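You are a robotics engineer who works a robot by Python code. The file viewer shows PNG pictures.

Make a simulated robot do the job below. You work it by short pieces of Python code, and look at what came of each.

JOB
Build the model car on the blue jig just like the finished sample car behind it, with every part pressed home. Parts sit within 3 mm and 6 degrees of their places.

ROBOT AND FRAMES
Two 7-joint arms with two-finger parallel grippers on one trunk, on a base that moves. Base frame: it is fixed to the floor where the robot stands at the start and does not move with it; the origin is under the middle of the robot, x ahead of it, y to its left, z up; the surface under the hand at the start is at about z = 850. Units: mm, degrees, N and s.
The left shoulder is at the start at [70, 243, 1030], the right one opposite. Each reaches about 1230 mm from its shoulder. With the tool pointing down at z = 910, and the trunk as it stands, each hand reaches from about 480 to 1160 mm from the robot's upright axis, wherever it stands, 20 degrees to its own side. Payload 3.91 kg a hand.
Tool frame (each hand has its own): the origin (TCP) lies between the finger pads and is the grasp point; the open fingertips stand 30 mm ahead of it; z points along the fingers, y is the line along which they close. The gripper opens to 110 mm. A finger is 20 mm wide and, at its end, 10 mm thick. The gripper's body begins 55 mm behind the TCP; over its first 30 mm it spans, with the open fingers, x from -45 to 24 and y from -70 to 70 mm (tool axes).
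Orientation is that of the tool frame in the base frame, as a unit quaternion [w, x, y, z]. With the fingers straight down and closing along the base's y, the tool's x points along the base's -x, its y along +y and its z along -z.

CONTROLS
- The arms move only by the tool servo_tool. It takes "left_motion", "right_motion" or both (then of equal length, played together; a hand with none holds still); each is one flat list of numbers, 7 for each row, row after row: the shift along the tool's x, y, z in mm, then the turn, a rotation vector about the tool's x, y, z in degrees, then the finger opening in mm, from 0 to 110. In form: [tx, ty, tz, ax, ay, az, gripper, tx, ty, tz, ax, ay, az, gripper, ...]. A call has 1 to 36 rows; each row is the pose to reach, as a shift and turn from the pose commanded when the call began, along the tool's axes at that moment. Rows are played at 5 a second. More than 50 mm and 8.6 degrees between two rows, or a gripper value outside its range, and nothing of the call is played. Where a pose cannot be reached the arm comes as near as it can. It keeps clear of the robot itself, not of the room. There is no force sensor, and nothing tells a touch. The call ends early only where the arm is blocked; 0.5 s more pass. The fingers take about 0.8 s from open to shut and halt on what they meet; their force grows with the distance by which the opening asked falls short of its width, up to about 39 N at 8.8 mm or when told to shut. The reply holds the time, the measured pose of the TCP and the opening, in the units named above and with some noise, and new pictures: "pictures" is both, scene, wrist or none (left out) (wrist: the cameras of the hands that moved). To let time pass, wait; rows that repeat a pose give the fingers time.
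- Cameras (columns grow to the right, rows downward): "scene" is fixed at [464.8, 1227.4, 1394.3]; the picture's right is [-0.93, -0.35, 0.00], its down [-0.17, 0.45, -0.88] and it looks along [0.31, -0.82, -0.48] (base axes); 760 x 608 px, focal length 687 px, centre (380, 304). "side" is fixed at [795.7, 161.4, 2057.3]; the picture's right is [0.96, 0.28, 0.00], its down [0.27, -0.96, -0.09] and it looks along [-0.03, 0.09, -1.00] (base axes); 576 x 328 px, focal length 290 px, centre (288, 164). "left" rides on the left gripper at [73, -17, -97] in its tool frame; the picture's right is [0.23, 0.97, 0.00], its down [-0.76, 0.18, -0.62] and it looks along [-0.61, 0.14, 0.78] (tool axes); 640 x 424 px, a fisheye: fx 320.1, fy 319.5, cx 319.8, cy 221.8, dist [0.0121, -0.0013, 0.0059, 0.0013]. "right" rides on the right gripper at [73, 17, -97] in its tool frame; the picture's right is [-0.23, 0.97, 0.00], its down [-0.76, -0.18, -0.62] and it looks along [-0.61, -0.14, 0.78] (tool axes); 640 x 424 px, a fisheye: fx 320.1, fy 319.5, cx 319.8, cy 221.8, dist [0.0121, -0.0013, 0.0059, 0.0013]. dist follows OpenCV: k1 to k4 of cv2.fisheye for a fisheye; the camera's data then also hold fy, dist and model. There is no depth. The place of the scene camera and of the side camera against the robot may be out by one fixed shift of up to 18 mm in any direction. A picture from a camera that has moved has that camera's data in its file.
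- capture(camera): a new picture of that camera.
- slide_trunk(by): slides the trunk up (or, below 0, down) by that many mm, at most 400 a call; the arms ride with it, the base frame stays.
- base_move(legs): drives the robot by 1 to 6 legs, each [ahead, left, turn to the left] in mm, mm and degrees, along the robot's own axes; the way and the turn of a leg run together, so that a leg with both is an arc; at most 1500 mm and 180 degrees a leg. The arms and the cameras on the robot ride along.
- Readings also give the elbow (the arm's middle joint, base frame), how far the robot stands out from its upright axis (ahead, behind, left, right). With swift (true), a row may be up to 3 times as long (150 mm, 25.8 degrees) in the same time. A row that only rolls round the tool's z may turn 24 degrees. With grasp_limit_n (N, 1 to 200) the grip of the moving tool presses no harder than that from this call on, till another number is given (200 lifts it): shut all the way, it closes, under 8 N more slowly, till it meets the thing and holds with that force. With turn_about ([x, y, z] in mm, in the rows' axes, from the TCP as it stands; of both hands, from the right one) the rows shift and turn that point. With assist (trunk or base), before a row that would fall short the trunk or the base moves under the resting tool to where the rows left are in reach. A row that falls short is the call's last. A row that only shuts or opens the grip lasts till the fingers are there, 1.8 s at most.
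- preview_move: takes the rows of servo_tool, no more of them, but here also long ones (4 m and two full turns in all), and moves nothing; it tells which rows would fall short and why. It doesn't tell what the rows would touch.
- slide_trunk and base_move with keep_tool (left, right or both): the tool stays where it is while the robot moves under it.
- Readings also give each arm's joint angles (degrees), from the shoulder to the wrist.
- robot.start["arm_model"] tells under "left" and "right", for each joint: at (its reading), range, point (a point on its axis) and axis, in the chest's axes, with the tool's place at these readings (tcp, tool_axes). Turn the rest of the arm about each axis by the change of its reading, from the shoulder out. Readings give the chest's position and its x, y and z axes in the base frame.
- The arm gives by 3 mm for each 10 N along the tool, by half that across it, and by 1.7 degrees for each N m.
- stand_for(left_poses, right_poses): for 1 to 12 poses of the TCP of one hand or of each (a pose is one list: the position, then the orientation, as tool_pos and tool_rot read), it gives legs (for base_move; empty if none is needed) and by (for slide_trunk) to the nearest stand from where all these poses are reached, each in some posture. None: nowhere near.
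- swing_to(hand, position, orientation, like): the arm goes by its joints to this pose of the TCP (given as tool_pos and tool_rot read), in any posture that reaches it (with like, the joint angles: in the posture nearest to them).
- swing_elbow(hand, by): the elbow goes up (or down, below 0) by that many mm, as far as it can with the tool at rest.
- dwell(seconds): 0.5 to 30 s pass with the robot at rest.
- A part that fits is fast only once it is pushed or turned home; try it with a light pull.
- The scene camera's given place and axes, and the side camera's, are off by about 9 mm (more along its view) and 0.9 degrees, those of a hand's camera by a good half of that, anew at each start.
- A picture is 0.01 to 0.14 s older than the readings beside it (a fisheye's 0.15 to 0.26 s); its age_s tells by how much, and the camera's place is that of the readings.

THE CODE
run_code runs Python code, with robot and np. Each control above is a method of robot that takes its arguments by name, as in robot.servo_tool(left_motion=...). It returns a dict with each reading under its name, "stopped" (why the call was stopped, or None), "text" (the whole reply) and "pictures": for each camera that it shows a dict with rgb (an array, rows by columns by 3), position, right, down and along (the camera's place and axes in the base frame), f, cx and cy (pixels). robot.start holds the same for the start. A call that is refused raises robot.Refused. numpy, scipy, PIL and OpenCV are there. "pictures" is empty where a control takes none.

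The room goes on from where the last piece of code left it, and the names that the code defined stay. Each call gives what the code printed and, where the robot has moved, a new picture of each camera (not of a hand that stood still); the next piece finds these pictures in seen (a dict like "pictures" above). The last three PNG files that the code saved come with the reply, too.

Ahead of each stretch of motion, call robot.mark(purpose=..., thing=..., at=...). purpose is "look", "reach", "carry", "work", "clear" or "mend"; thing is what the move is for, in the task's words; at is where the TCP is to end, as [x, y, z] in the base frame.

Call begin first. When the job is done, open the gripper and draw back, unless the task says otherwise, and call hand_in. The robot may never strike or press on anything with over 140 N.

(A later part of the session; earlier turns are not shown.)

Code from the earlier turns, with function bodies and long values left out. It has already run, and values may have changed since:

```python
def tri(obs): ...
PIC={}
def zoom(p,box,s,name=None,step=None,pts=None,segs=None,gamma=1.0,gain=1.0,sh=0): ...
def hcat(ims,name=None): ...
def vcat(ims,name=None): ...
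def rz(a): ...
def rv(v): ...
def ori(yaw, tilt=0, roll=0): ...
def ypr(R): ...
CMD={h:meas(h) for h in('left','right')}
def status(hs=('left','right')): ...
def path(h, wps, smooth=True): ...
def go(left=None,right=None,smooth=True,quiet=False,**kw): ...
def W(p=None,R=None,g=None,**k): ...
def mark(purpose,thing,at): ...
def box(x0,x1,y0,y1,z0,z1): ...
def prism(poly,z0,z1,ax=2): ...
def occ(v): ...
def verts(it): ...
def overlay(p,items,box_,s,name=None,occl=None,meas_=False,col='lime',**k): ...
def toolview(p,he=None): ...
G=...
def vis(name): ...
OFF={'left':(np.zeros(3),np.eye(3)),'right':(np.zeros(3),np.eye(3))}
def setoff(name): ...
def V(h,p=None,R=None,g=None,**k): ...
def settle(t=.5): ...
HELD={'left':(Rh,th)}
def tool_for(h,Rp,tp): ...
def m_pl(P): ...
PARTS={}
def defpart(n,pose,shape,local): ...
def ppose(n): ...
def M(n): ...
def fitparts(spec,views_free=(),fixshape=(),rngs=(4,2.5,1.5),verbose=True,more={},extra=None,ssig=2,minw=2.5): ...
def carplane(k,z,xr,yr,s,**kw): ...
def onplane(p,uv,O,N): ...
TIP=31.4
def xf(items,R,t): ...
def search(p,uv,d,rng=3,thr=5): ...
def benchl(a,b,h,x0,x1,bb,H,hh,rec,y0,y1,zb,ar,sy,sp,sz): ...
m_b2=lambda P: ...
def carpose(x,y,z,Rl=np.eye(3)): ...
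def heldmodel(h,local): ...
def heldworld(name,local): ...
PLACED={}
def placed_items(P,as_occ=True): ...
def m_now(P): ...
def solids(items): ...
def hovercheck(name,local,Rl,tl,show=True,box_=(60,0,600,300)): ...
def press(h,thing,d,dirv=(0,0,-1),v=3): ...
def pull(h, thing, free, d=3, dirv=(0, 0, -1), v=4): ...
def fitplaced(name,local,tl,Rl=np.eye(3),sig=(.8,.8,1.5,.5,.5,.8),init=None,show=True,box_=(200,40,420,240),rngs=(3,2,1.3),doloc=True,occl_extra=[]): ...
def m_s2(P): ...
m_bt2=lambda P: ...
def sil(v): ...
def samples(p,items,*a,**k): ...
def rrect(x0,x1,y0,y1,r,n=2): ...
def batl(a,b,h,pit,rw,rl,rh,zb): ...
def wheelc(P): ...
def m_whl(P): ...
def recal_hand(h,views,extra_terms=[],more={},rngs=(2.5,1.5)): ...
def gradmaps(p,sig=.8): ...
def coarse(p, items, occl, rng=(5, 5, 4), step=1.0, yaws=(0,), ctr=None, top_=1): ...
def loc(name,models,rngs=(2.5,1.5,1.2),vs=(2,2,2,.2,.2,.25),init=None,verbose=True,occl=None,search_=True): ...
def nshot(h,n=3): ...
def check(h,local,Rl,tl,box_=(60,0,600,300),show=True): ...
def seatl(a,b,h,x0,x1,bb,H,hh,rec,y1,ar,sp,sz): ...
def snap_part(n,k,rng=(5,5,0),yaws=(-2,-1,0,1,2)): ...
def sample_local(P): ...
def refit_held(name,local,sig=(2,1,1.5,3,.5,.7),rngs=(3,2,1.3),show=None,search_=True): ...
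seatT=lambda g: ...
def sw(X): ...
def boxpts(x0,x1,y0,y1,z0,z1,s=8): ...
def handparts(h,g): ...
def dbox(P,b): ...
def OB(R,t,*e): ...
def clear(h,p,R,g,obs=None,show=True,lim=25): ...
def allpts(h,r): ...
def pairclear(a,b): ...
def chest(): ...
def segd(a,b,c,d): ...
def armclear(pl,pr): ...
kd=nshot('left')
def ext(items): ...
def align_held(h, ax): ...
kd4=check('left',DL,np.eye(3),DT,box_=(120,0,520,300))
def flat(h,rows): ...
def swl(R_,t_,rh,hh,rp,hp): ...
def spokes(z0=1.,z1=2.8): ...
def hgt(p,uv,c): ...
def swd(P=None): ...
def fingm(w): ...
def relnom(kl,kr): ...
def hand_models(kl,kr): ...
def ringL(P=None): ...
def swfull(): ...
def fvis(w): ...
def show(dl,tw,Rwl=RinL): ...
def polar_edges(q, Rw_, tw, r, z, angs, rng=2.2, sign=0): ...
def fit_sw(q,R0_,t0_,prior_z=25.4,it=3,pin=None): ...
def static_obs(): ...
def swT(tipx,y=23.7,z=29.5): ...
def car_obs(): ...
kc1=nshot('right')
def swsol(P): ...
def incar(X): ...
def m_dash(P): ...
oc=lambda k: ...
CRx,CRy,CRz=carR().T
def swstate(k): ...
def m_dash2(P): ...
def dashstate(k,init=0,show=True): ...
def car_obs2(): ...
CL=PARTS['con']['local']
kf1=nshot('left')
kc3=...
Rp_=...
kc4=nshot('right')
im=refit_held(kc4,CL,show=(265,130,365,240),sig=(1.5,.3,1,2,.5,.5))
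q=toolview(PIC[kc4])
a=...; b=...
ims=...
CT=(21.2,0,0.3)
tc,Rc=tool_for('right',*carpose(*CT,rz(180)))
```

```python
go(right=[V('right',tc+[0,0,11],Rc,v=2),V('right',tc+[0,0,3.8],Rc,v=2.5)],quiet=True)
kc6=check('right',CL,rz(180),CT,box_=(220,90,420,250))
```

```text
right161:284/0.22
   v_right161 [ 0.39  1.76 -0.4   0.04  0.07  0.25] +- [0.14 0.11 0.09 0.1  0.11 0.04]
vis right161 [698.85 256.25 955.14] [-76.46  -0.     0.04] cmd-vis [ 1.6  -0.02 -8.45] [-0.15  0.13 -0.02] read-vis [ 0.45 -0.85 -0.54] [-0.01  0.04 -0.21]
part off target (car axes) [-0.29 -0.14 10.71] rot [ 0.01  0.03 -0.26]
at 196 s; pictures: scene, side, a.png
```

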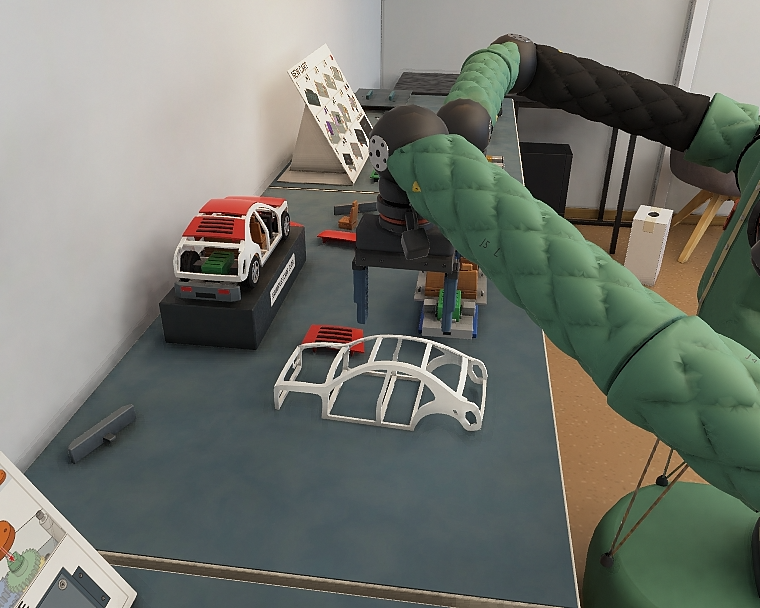

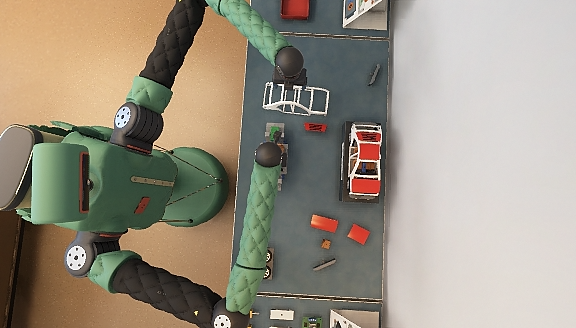

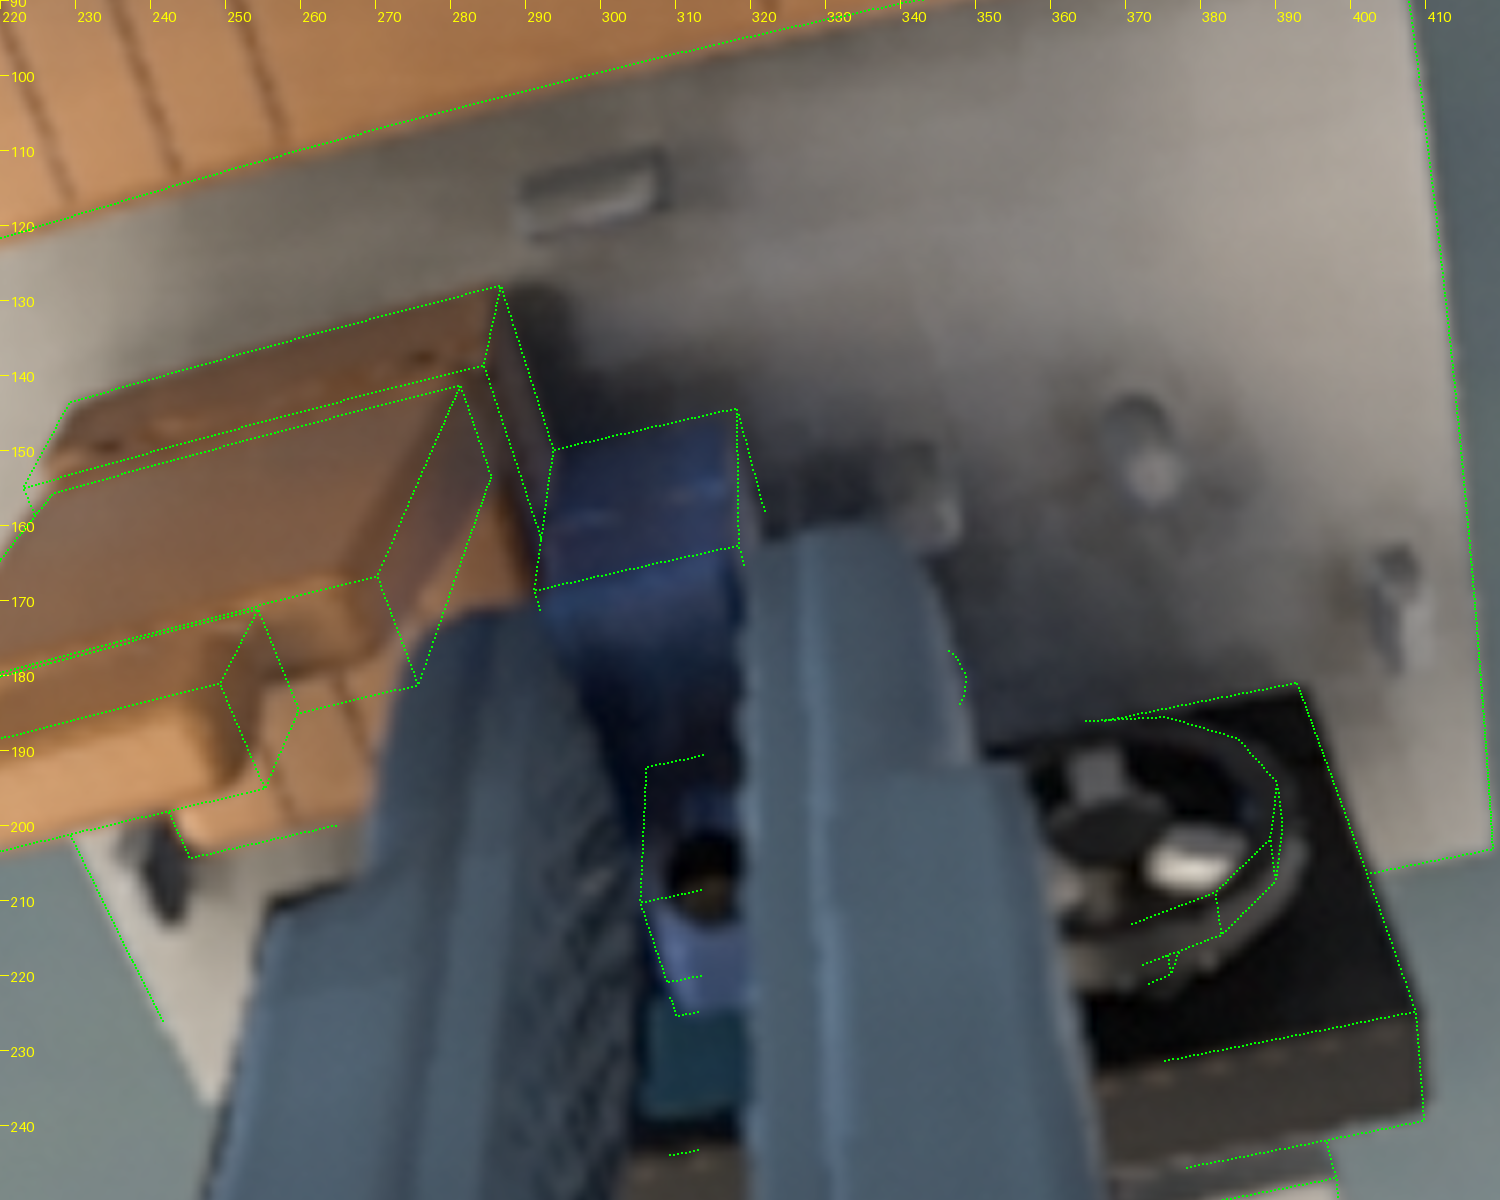

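```python
q=toolview(PIC[kc4])
print(onplane(q,(292.7,151.0),[0,0,45.6],[0,0,1]),onplane(q,(317.6,145.3),[0,0,45.6],[0,0,1]),onplane(q,(292.6,170),[0,0,26.3],[0,0,1]))
hcat([zoom(PIC[k],(280,135,335,235),9,gamma=.55) for k in(kc3,kc4,kc6)],'a.png')
# pegs by triangulation from many views
P_=[]
for k in ('left109','left114','right119','right120','left123','left125','left143',kc4):
    P_.append(carplane(k,9.3,(5,38),(-6,6),13,gamma=.7,pts=[(12.3,0),(30.5,0)]))
vcat([hcat(P_[:3]),hcat(P_[3:6]),hcat(P_[6:])],'b.png')
```

```text
[11.43 -7.18 45.6 ] [11.45  5.59 45.6 ] [11.09 -6.08 26.3 ]
at 196 s; pictures: a.png, b.png
```

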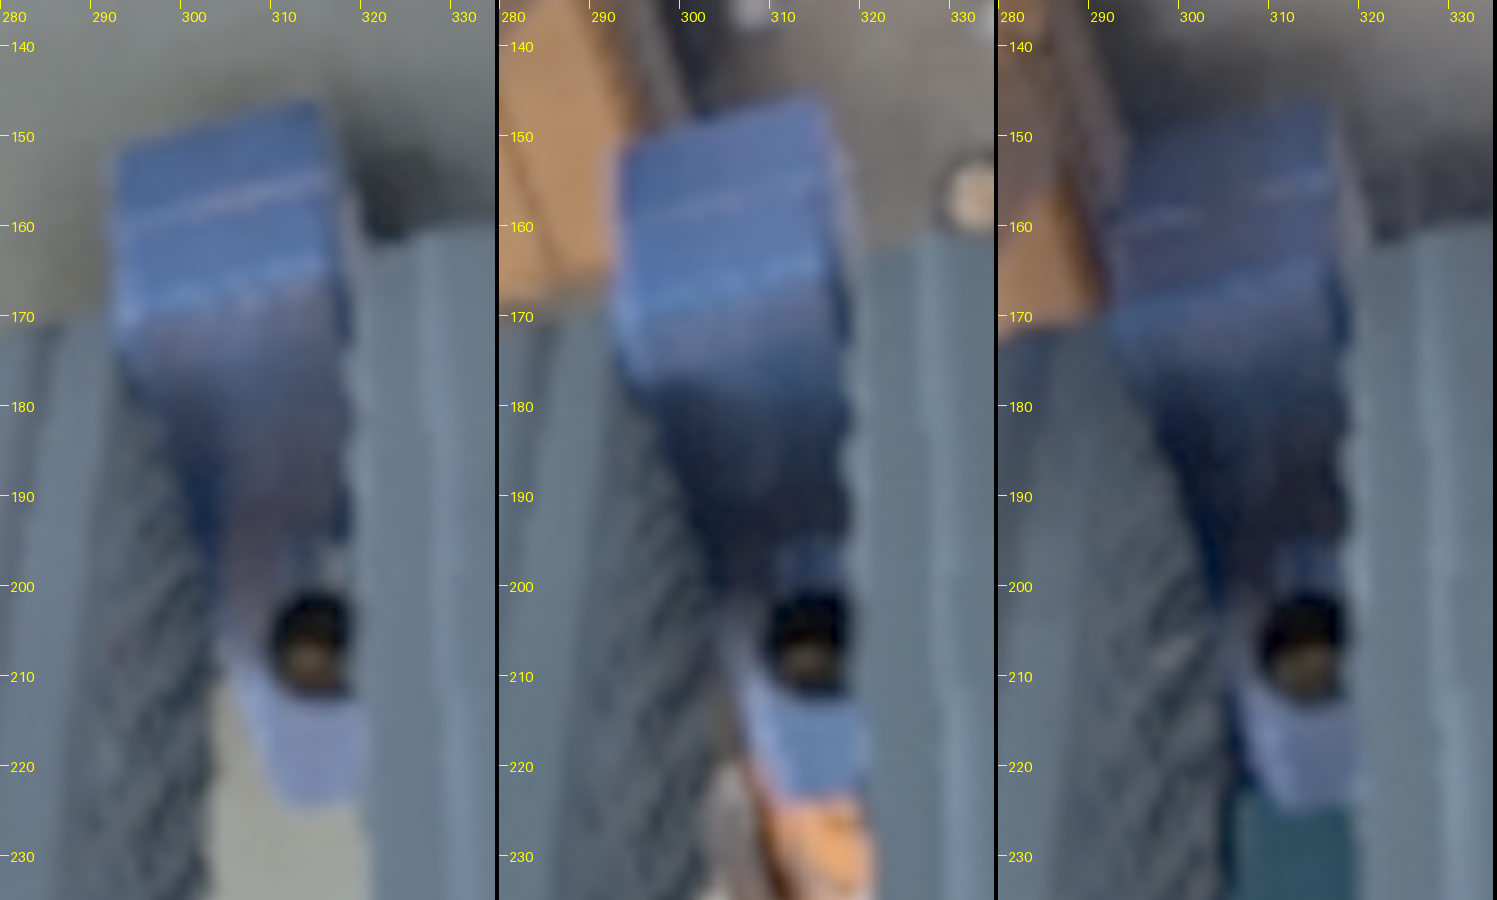

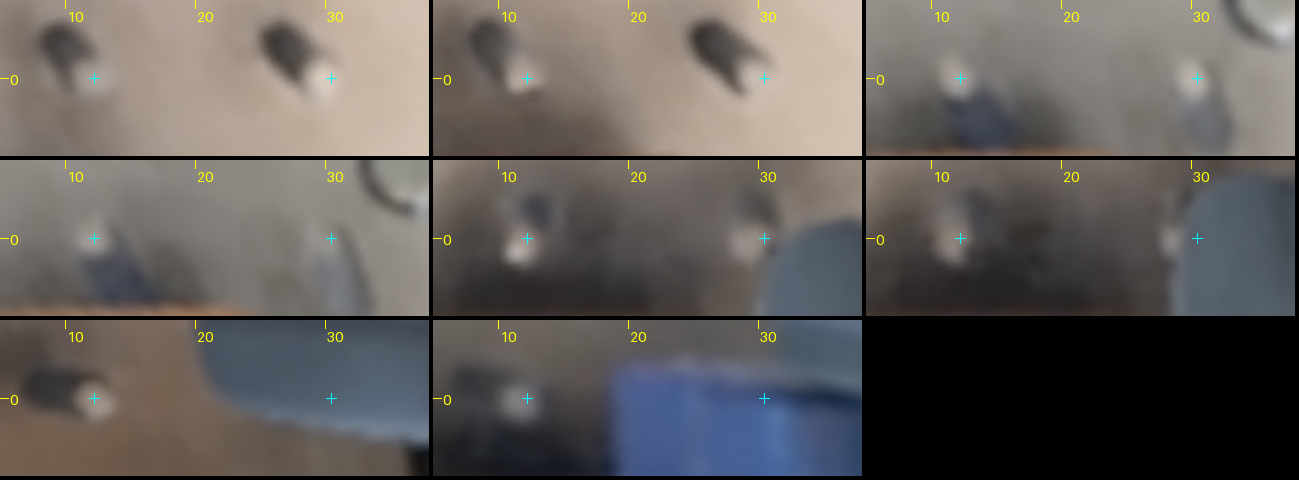

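```python
HELD['right']=(rv([2.,0,0])@np.array([[1,0,0],[0,-1,0],[0,0,-1.]]),np.array([-5.2,-0.75,45.6]))
CT=(20.9,0,0); c6=CMD['right'][0].copy()
mark('mend','console: re-centre on its pegs',tc+[0,0,5])
go(right=[W(c6+[0,0,7.6],v=4),W(c6+[0,0,7.6]-CRx*1.1+CRy*.8,n=1.5),W(c6+[0,0,0.6]-CRx*1.1+CRy*.8,v=2)],quiet=True)
kc7=check('right',CL,rz(180),CT,box_=(220,90,420,250))
```

```text
right162:215/0.17
   v_right162 [0.16 1.86 0.   0.01 0.04 0.27] +- [0.14 0.11 0.09 0.1  0.11 0.05]
vis right162 [699.89 257.58 948.83] [-76.46  -0.09  -0.1 ] cmd-vis [ 1.07 -0.09 -1.55] [-0.2  -0.03 -0.01] read-vis [ 0.01 -0.78  1.17] [ 0.03 -0.19 -0.14]
part off target (car axes) [-0.01  0.32  3.  ] rot [-2.13  0.12 -0.26]
at 198 s; pictures: scene, right, side, a.png
```

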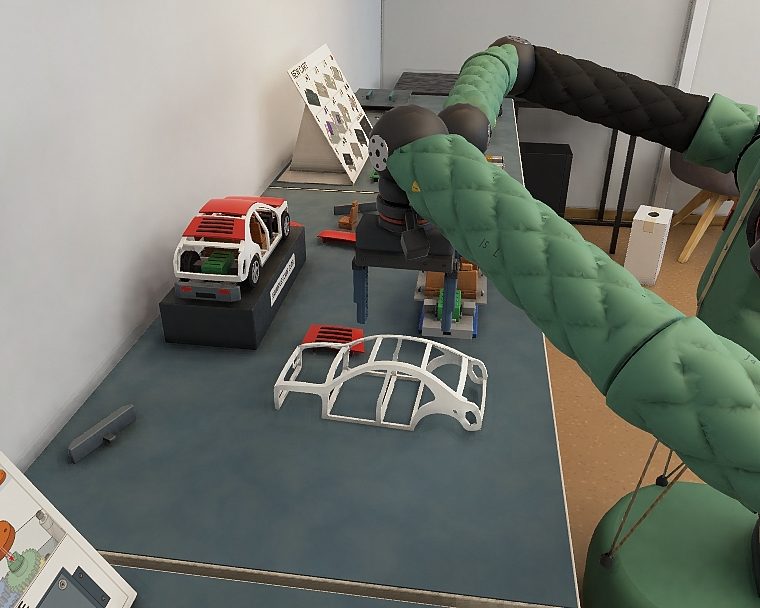

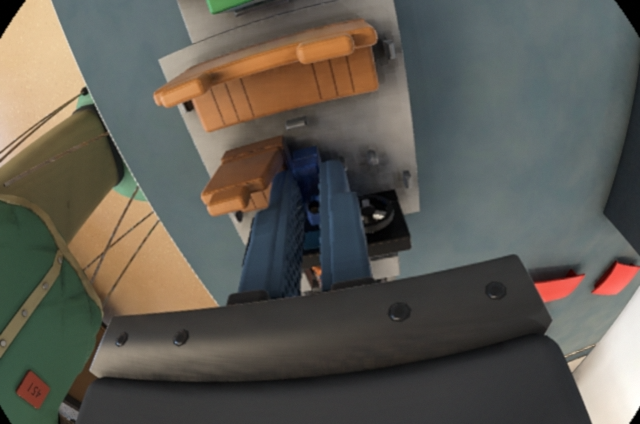

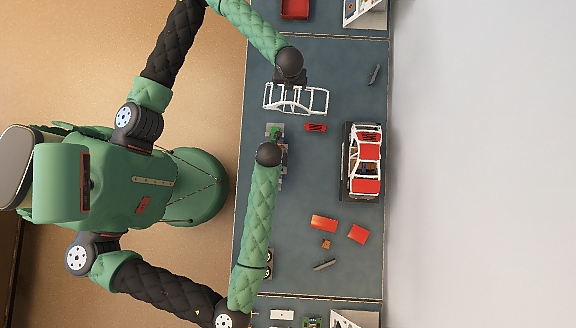

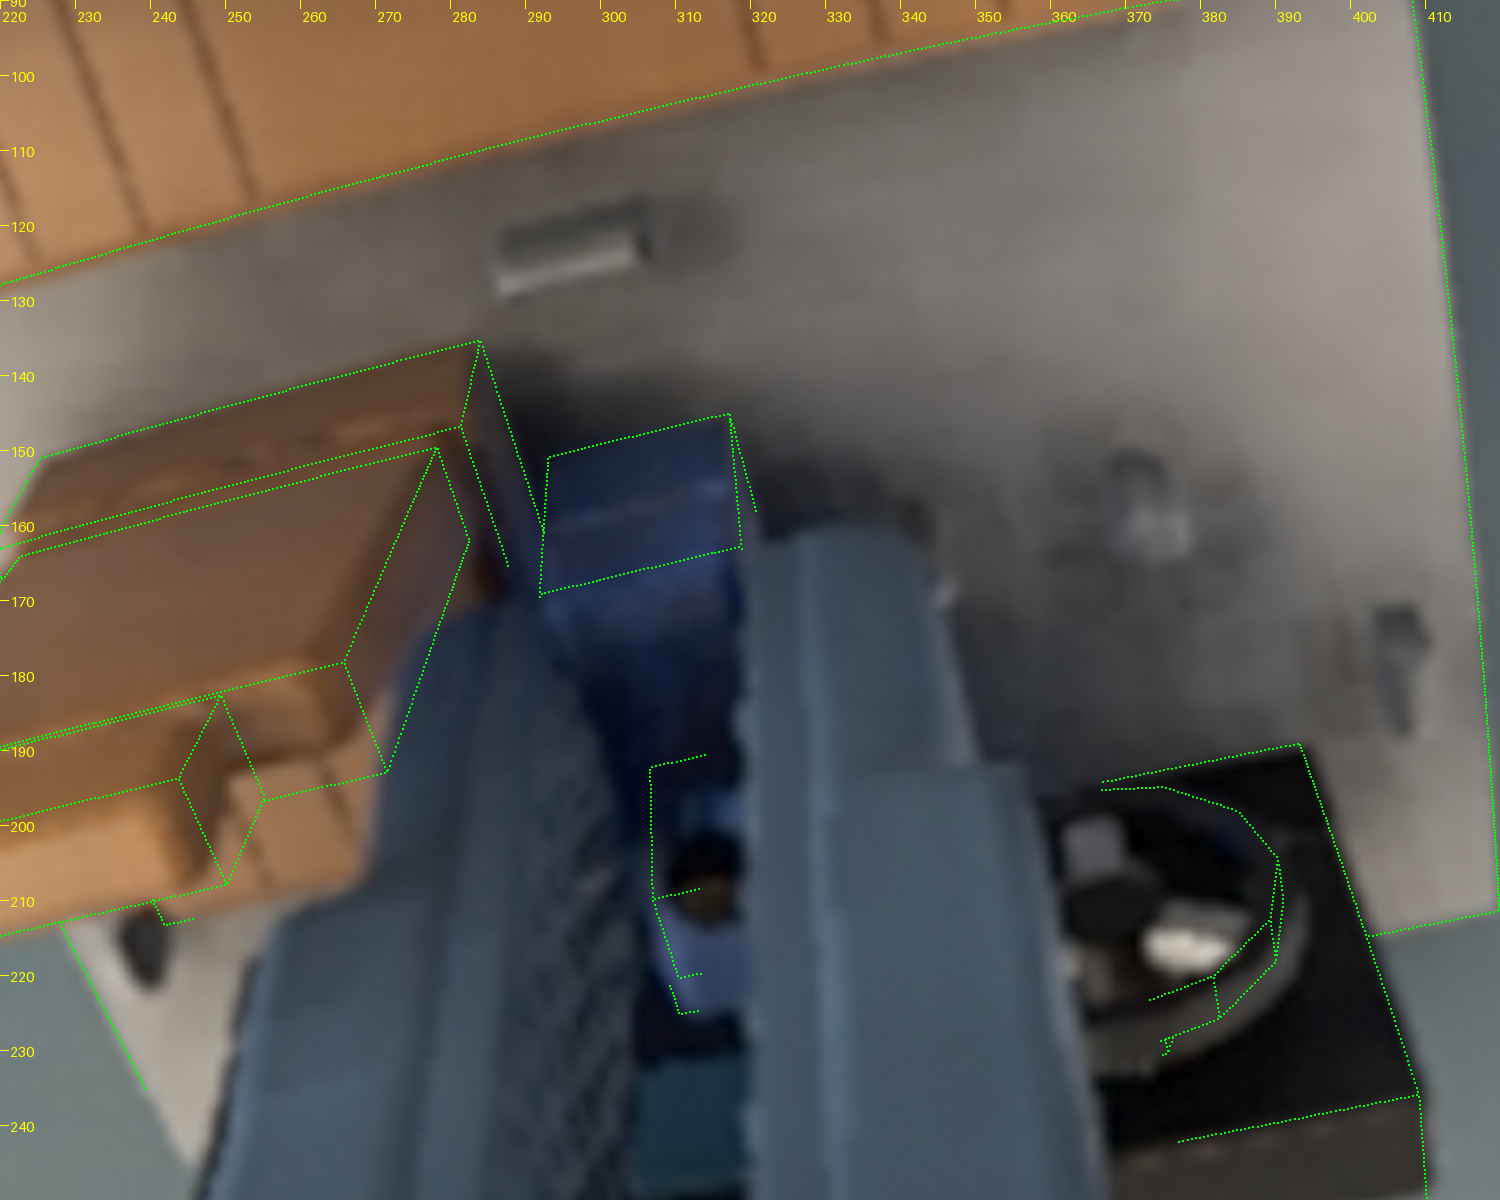

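```python
c7=CMD['right'][0].copy()
mark('work','console: press home',tc+[0,0,5])
go(right=[W(g=14,n=1),W(n=1),W(c7+[0,0,5.5],n=1),W(g=7,n=1),W(n=1),W(c7+[0,0,-3.5],v=3),W(n=1)],quiet=True,smooth=False)
settle(); status(['right']); kc8=nshot('right')
G['con_s']=np.array([16.5,6.0,19.3])
loc(kc8,[m_now],occl=[verts(i) for i in xf(CL(G),*carpose(*CT))],vs=(1.5,1.5,1.5,.15,.15,.2))
t,R=vis(kc8); print('tips',incar(t+R@[0,0,TIP]))
overlay(PIC[kc8],xf(CL(G),*carpose(*CT)),(250,120,380,240),8,'a.png',gamma=.55)
```

```text
right [700.5 255.2 949.4] [-76.6   -0.02  -0.16] w 11.2 | err [-0.46 -2.29  5.62] [ 0.12  0.08 -0.13] | q [104.   5. -90. 103. -77.  88.  -6.]
right163:286/0.23
   v_right163 [ 1.44  0.91 -1.17 -0.01  0.07  0.32] +- [0.13 0.1  0.08 0.09 0.11 0.04]
vis right163 [699.72 256.67 949.73] [-76.44  -0.12  -0.24] cmd-vis [ 1.24  0.82 -5.94] [-0.21 -0.18 -0.03] read-vis [ 0.78 -1.47 -0.33] [-0.08 -0.1  -0.16]
tips [16.55  0.67 18.1 ]
at 201 s; pictures: scene, side, a.png
```

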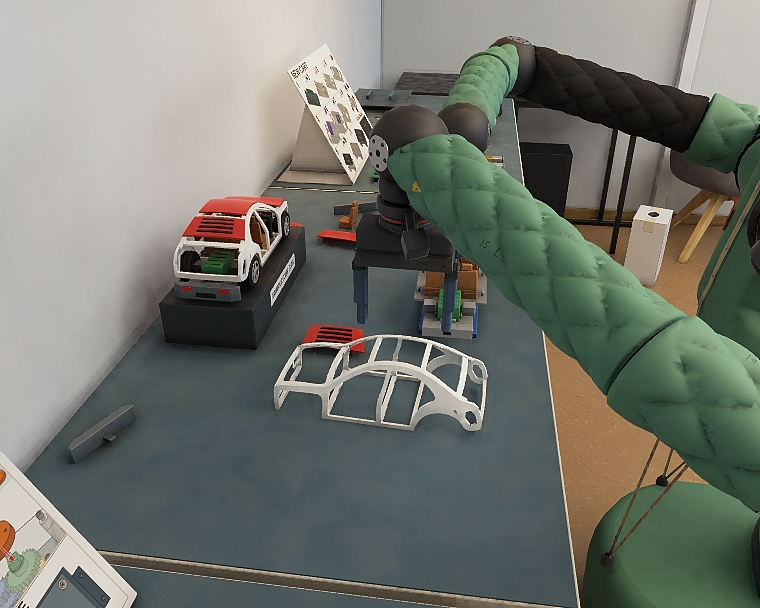

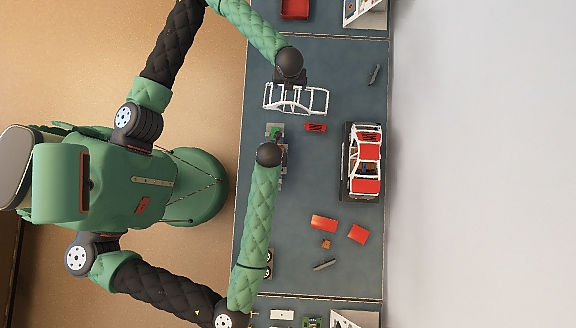

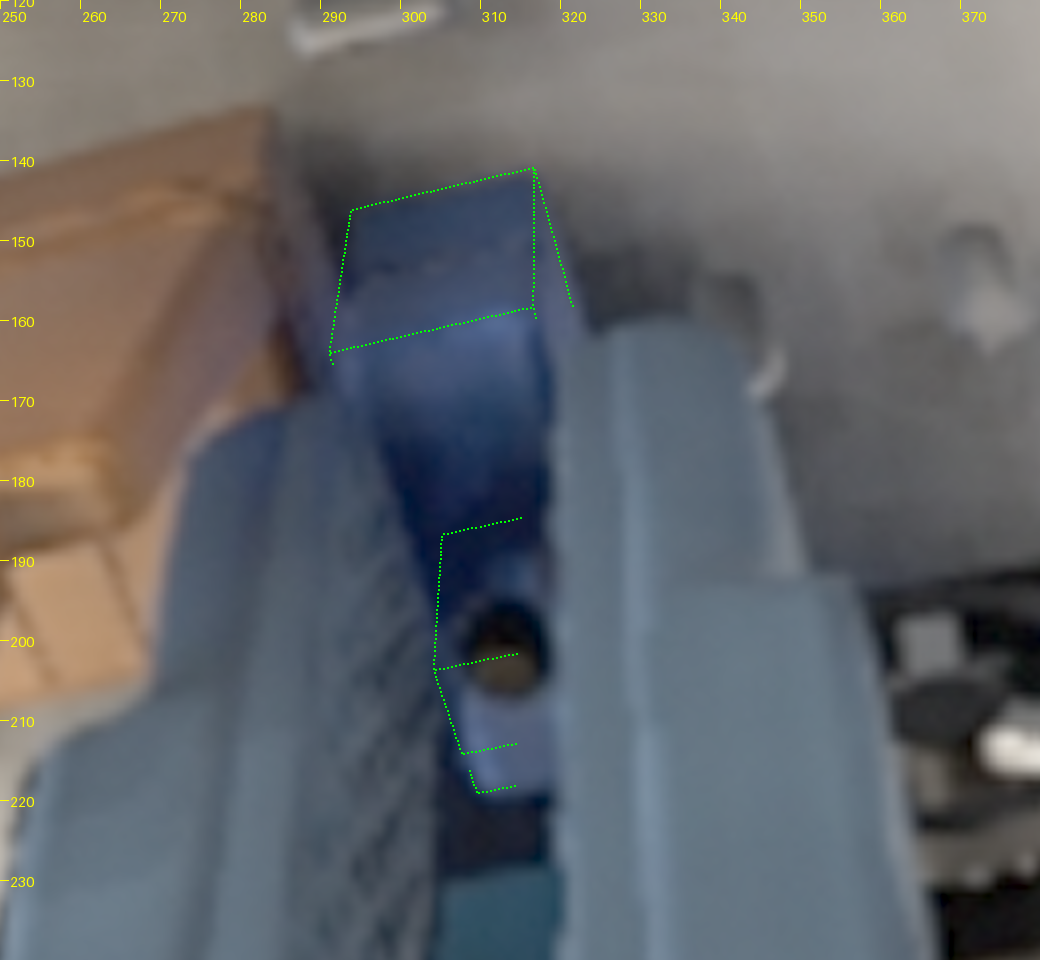

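```python
PLACED['con']=(CL,np.eye(3),(20.9,0.2,0.5))
HS=(rv([0,0,0])@np.c_[[0,np.cos(np.radians(7.2)),np.sin(np.radians(7.2))],[1,0,0],[0,np.sin(np.radians(7.2)),-np.cos(np.radians(7.2))]],np.array([0,9.3,53.0]))
HELD['right']=HS; gB,RB=tool_for('right',*ppose('seatB')); print(gB,ypr(RB))
mark('clear','console',tc+[0,0,60])
go(right=[W(c7+[0,0,-1],g=15,n=1),W(n=2)],quiet=True,smooth=False)
OFF['right']=(np.array([.8,-1.5,-2.]),np.eye(3))
Rp_=[W(c7+[0,0,20]-CRx*1,v=10),W(c7+[0,0,60],v=25),W([900,90,1020],ori(-85,0,4),22,v=45),V('right',gB-RB[:,2]*70,RB,v=40),V('right',gB-RB[:,2]*52,RB,v=15)]
b=path('right',Rp_); print([ (clear('right',x[0],x[1],x[2],obs={**car_obs2(),**static_obs()},show=False,lim=60)+[(99,)])[0][0] for x in b])
mark('reach','front seat (far)',gB)
go(right=Rp_); settle(); ks3=nshot('right')
loc(ks3,[M('seatB')],vs=(2.5,2.5,1.5,.12,.12,.2))
fitparts({'seatB':[ks3,'right126',kd,kc1]},views_free=(ks3,),fixshape=('seatB',),rngs=(2.5,1.5,1.2)); setoff(ks3)
overlay(PIC[ks3],M('seatB')(G),(240,90,400,230),7,'a.png',gamma=.7)
```

```text
[979.23   5.28 900.81] [-90.26  -0.     7.2 ]
[0.8, 1.4, 1.3, 13.9, 36.6, 41.9, 59.9, 99, 99, 99, 99, 99, 99, 99, 99]
right [971.4   3.6 952.4] [-90.24  -0.1    7.22] w 21.9 | err [-2.12 -0.21  2.  ] [ 0.1  -0.02  0.02] | q [102.  25. -94.  90. -86.  88. -25.]
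right164:143/0.32
   v_right164 [ 0.87  5.48  0.1  -0.   -0.03 -0.01] +- [0.15 0.33 0.65 0.11 0.11 0.17]
vis right164 [971.06   7.75 954.57] [-90.36  -0.12   7.26] cmd-vis [ 2.46 -3.94 -4.17] [-0.12  0.06  0.1 ] read-vis [ 0.14 -4.15 -2.17] [-0.03  0.04  0.12]
seatB:right164:141/0.26 seatB:right126:131/0.46 seatB:left118:124/0.48 seatB:right142:71/1.08
   seatB [995.05   5.     0.12] +- [0.05 0.08 0.22]
   v_right164 [ 0.79  4.62 -1.09  0.09 -0.04  0.04] +- [0.15 0.27 0.54 0.09 0.09 0.12]
vis right164 [970.98   6.89 953.38] [-90.31  -0.22   7.26] cmd-vis [ 2.54 -3.08 -2.98] [-0.22  0.06  0.06] read-vis [ 0.22 -3.29 -0.98] [-0.12  0.04  0.08]
at 206 s; pictures: scene, right, side, a.png
```

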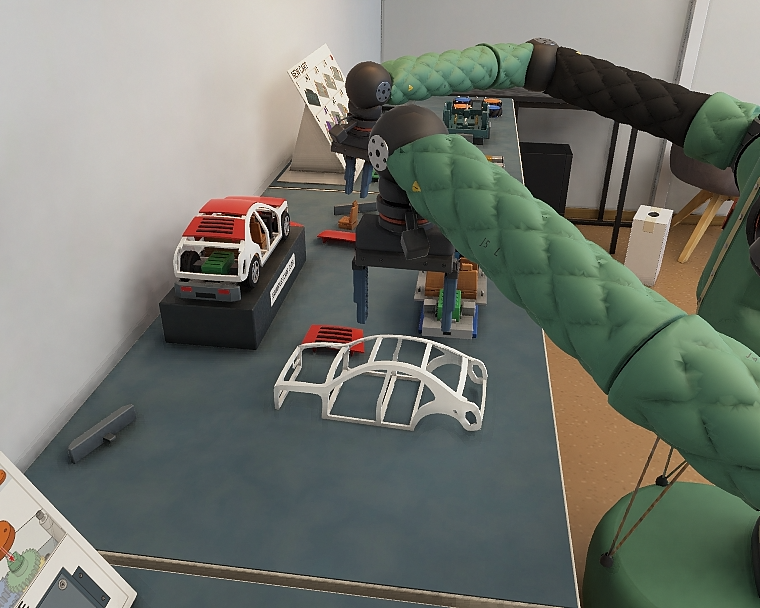

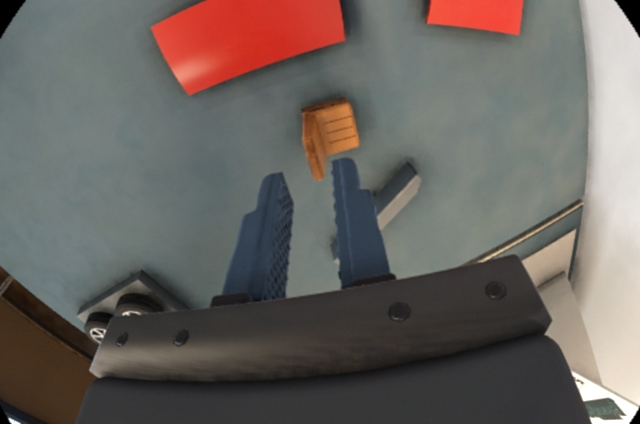

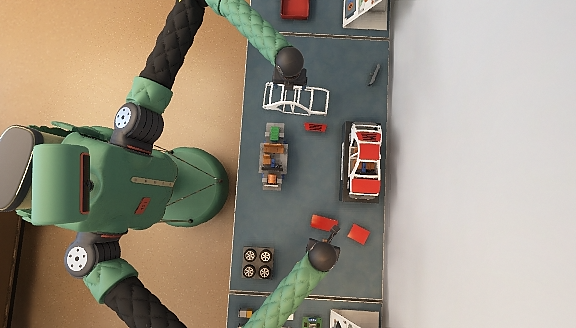

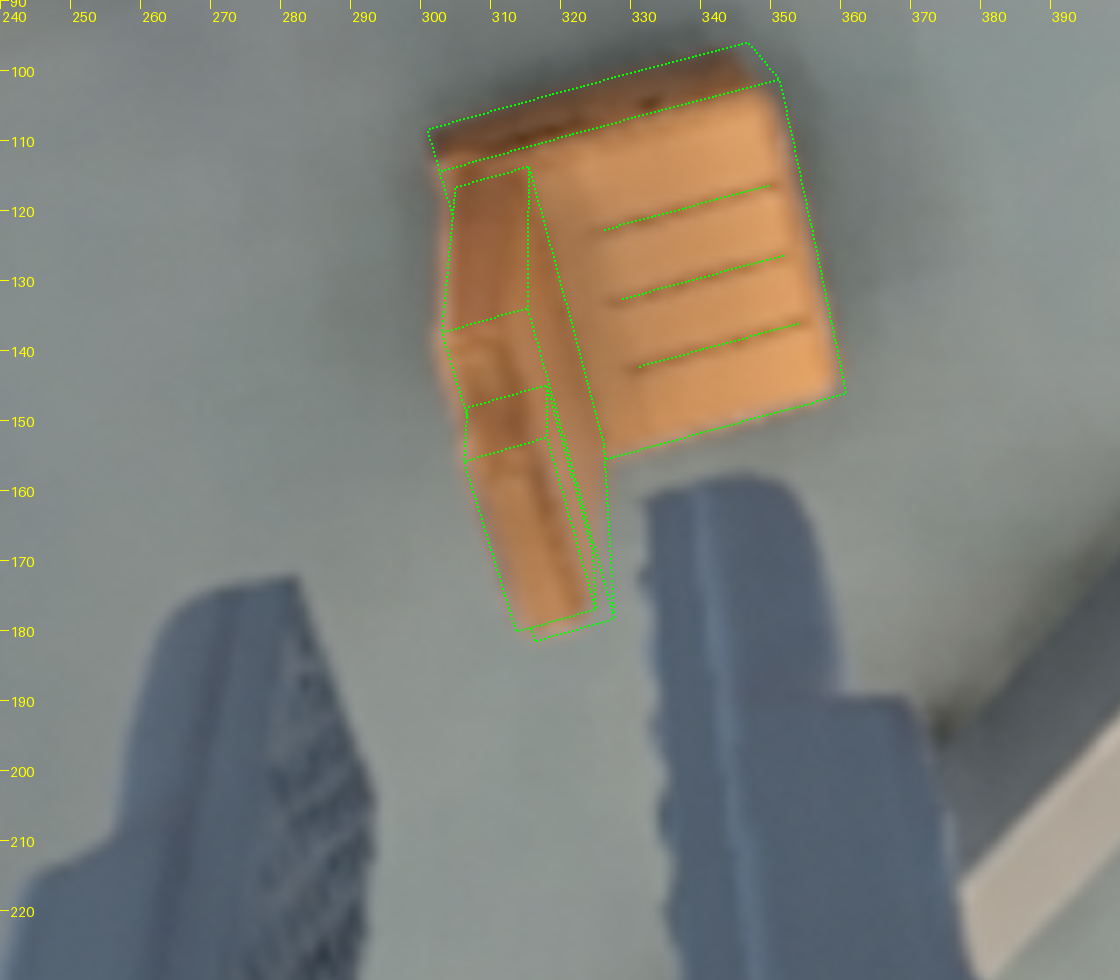

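```python
loc(kf1,[m_now,m_pl],vs=(2,2,2,.15,.15,.2))
zoom(PIC[kf1],(170,15,530,235),4.1,'a.png',gamma=1.6)
vcat([hcat([zoom(PIC['left0'],(170,0,300,200),4.5,gamma=1.6),zoom(PIC['right101'],(440,90,640,330),3.75,gamma=1.6)])],'b.png')
```

```text
left156:114/0.27 left156:58/0.17
   v_left156 [-0.28 -0.97  0.48  0.    0.06  0.07] +- [0.37 0.52 0.5  0.13 0.09 0.08]
vis left156 [ 681.3   546.12 1007.15] [-78.56  -0.03   0.11] cmd-vis [ 2.7   0.88 -2.15] [-0.05  0.11 -0.04] read-vis [ 1.8  -0.42  0.05] [-0.03 -0.05 -0.15]
at 206 s; pictures: a.png, b.png
```

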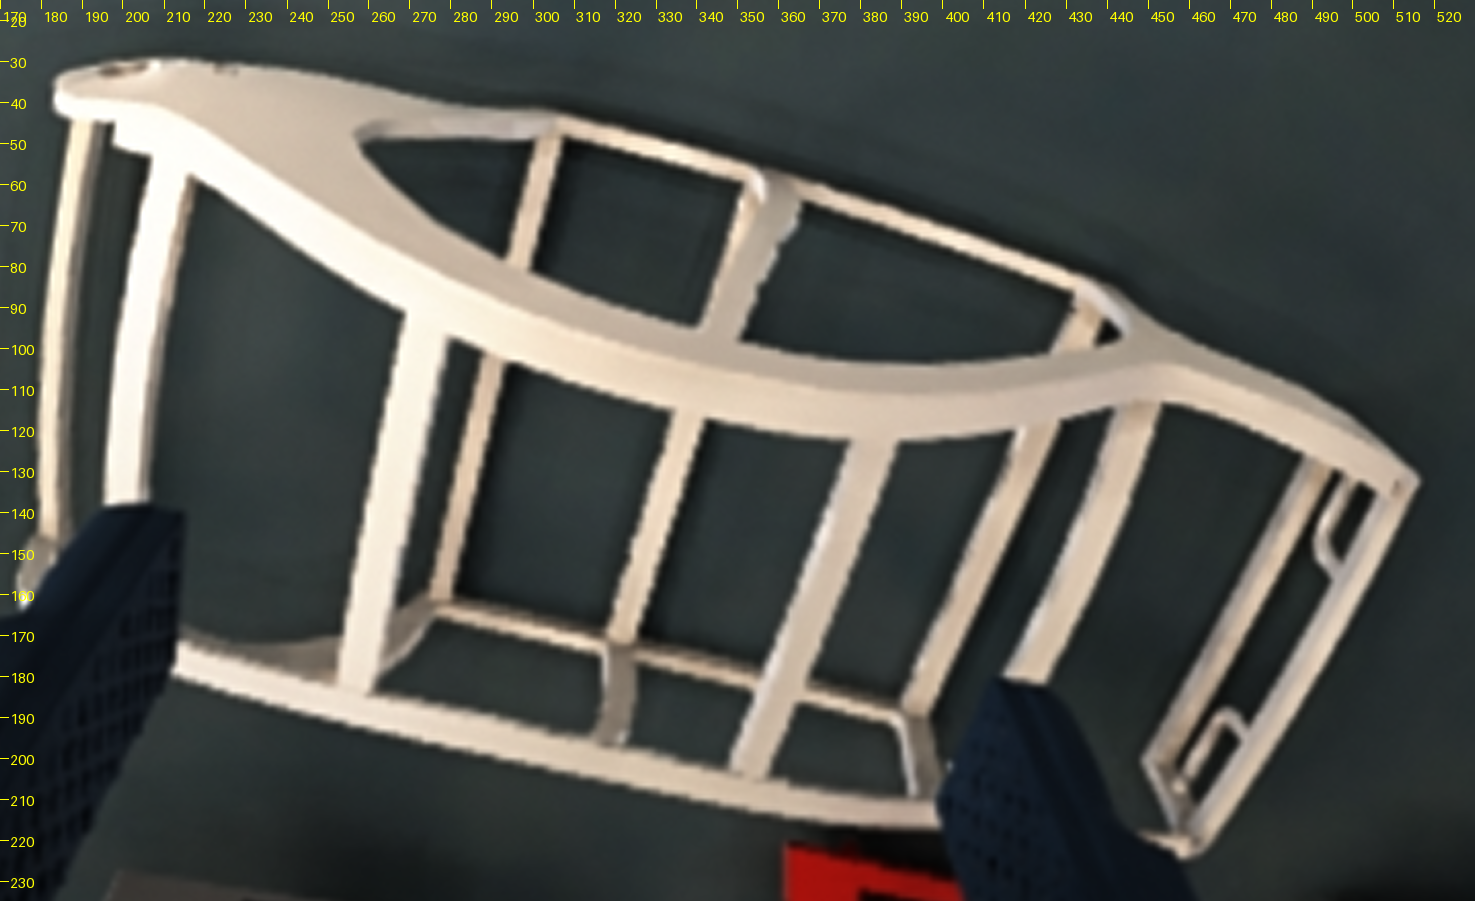

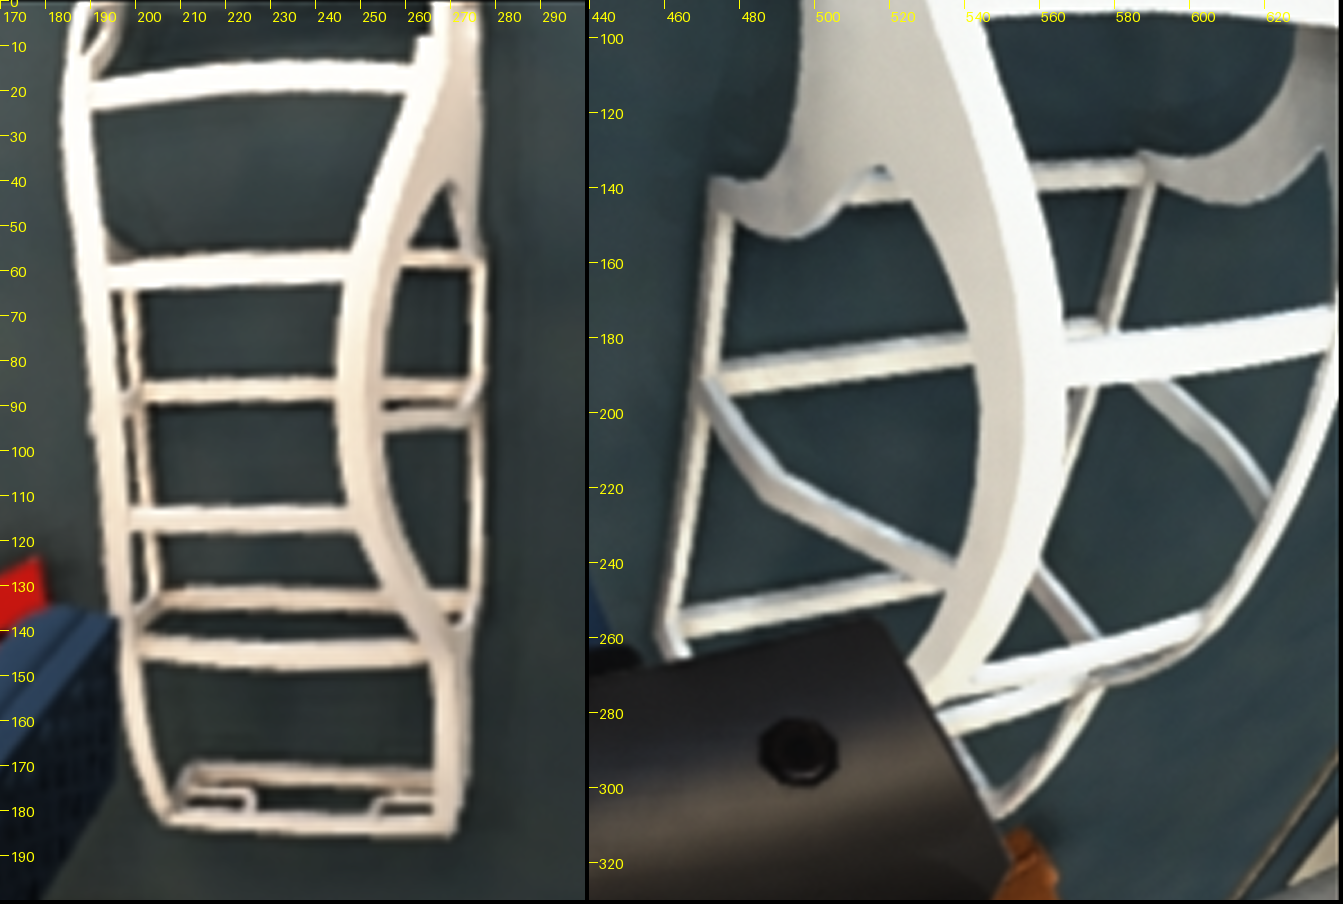

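```python
A,B,S,L0=PIC[kf1],PIC['right101'],PIC['scene11'],PIC['left0']
obs={'rL':[(A,(304,46)),(B,(589,135)),(L0,(276,57.5))],'mL':[(A,(354,59)),(B,(578.5,178)),(L0,(276,86.5))],'fL':[(A,(436,87)),(L0,(274,134))],
'rR':[(A,(277,163)),(B,(476,142))],'mR':[(A,(321,173)),(B,(472.5,191.5)),(L0,(200.5,86.5))],'fR':[(A,(394,189)),(B,(463,257.5)),(L0,(204.5,132.5))],
'hrL':[(A,(274,94)),(L0,(247.5,58.5)),(S,(424,367.5))],'hrR':[(A,(257,183)),(B,(567,185.5)),(L0,(193.5,61.5)),(S,(429.5,343))],
'hfL':[(A,(383,122)),(L0,(249,115.5)),(S,(371,361))],'hfR':[(A,(353,205)),(L0,(198,115)),(S,(380,338))]}
FP={}
for n,o in obs.items():
    X,r=tri(o); FP[n]=X; print(n,X,np.round(np.abs(r).max(),1))
```

```text
rL [654.67 583.3  852.45] 1.0
mL [693.89 590.39 853.22] 1.2
fL [717.23 607.26 961.43] 1.4
rR [672.69 478.29 851.61] 1.2
mR [712.45 485.89 852.95] 0.9
fR [782.16 498.56 853.16] 1.4
hrL [648.93 561.04 929.71] 1.5
hrR [660.39 498.91 925.92] 2.7
hfL [713.8  572.44 930.38] 1.2
hfR [726.84 508.78 924.41] 0.8
at 206 s; pictures: none, as the robot has not moved
```

```python
def frl(si,so,hs,xr,wr,wm,xf_,wf,hb,x1,w1,z1,x2,w2,z2,th,sl1,sl2):
    s=[box(xr+wr+1,xf_-wf-5,g*si,g*so,0,hs) for g in(-1,1)]
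    s+=[box(x-w,x+w,-si,si,0,hb) for x,w in((xr,wr),(-14.75,wm),(xf_,wf))]
    for x,w,z,sl in((x1,w1,z1,sl1),(x2,w2,z2,sl2)):
        s.append(prism([(x-w,z-th-sl*w),(x+w,z-th+sl*w),(x+w,z+sl*w),(x-w,z-sl*w)],-27,27,1))
    # side walls only hide things
    for g in(-1,1):
        prof=[(-105,54,45),(-85,69,41),(-64,78,36),(-30,83,35),(2,80,36),(30,68,41),(58,52,48),(90,47,49),(118,40,49)]
        for (xa,za,ya),(xb,zb,yb) in zip(prof[:-1],prof[1:]):
            s.append(occ(np.array([[x,g*(y+dy),z+dz] for x,z,y in((xa,za,ya),(xb,zb,yb)) for dy,dz in((-5.5,1.5),(4,1.5),(7,-9),(-2,-9))])))
        s.append(occ(np.array([[x,g*(y+dy),z] for x in(-20,-9) for y,z in((53,3),(51,40)) for dy in(-3.5,3.5)])))
        s.append(occ(np.array([[x,g*(y+dy),z] for x,y,z in((-20,51,40),(-9,51,40),(-26,38,78),(-16,38,78)) for dy in(-3.5,3.5)])))
        s.append(occ(box(49,62,g*48,g*56,3,48)))
        s.append(occ(np.array([[x,g*(y+dy),z] for x,y,z in((-53,53,3),(-60,53,3),(-90,52,30),(-75,51,38),(-70,40,72),(-105,47,52)) for dy in(-3,3)])))
    return s
c=np.array([703.17,538.14])+rz(10.07)[:2,:2]@[14.75,0]
defpart('fr',[c[0],c[1],10.07],[51,55,4,-55,2.5,3,56,3,4,-64,3.3,78.5,2.5,3.3,79.5,3.5,.25,-.2],frl)
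FL=PARTS['fr']['local']
vs_=[kf1,'right101','left0','left9','left2']
fitparts({'fr':vs_},views_free=('left0','left2'),rngs=(3,2,1.3),minw=1.2,ssig=np.array([1.5]*16+[.1,.1]))
overlay(A,M('fr')(G),(170,15,530,235),4.1,'a.png',gamma=1.6)
hcat([overlay(L0,M('fr')(G),(170,0,300,200),4.5,gamma=1.6),overlay(B,M('fr')(G),(440,90,640,330),3.75,gamma=1.6)],'b.png')
```

```text
fr:left156:547/0.20 fr:right101:245/0.70 fr:left0:332/0.36 fr:left9:235/0.52 fr:left2:156/0.54
   fr [719.16 542.89   9.67] +- [0.12 0.07 0.06]
   fr_s [ 48.93  52.73   2.78 -56.37   2.58   4.19  55.6    4.2    0.38 -65.48   3.65  76.19   0.36   3.83  78.49   0.12   0.33  -0.18] +- [0.1  0.08 0.15 0.13 0.06 0.11 0.11 0.08 0.25 0.13 0.05 0.12 0.42 0.14 1.32 0.18 0.03 0.1 ]
   v_left0 [ 0.38 -0.8  -0.63 -0.05  0.11  0.02] +- [0.39 0.48 0.57 0.08 0.07 0.1 ]
   v_left2 [-1.58  0.25 -1.24  0.08 -0.01 -0.04] +- [0.45 0.57 0.59 0.09 0.08 0.1 ]
at 206 s; pictures: a.png, b.png
```

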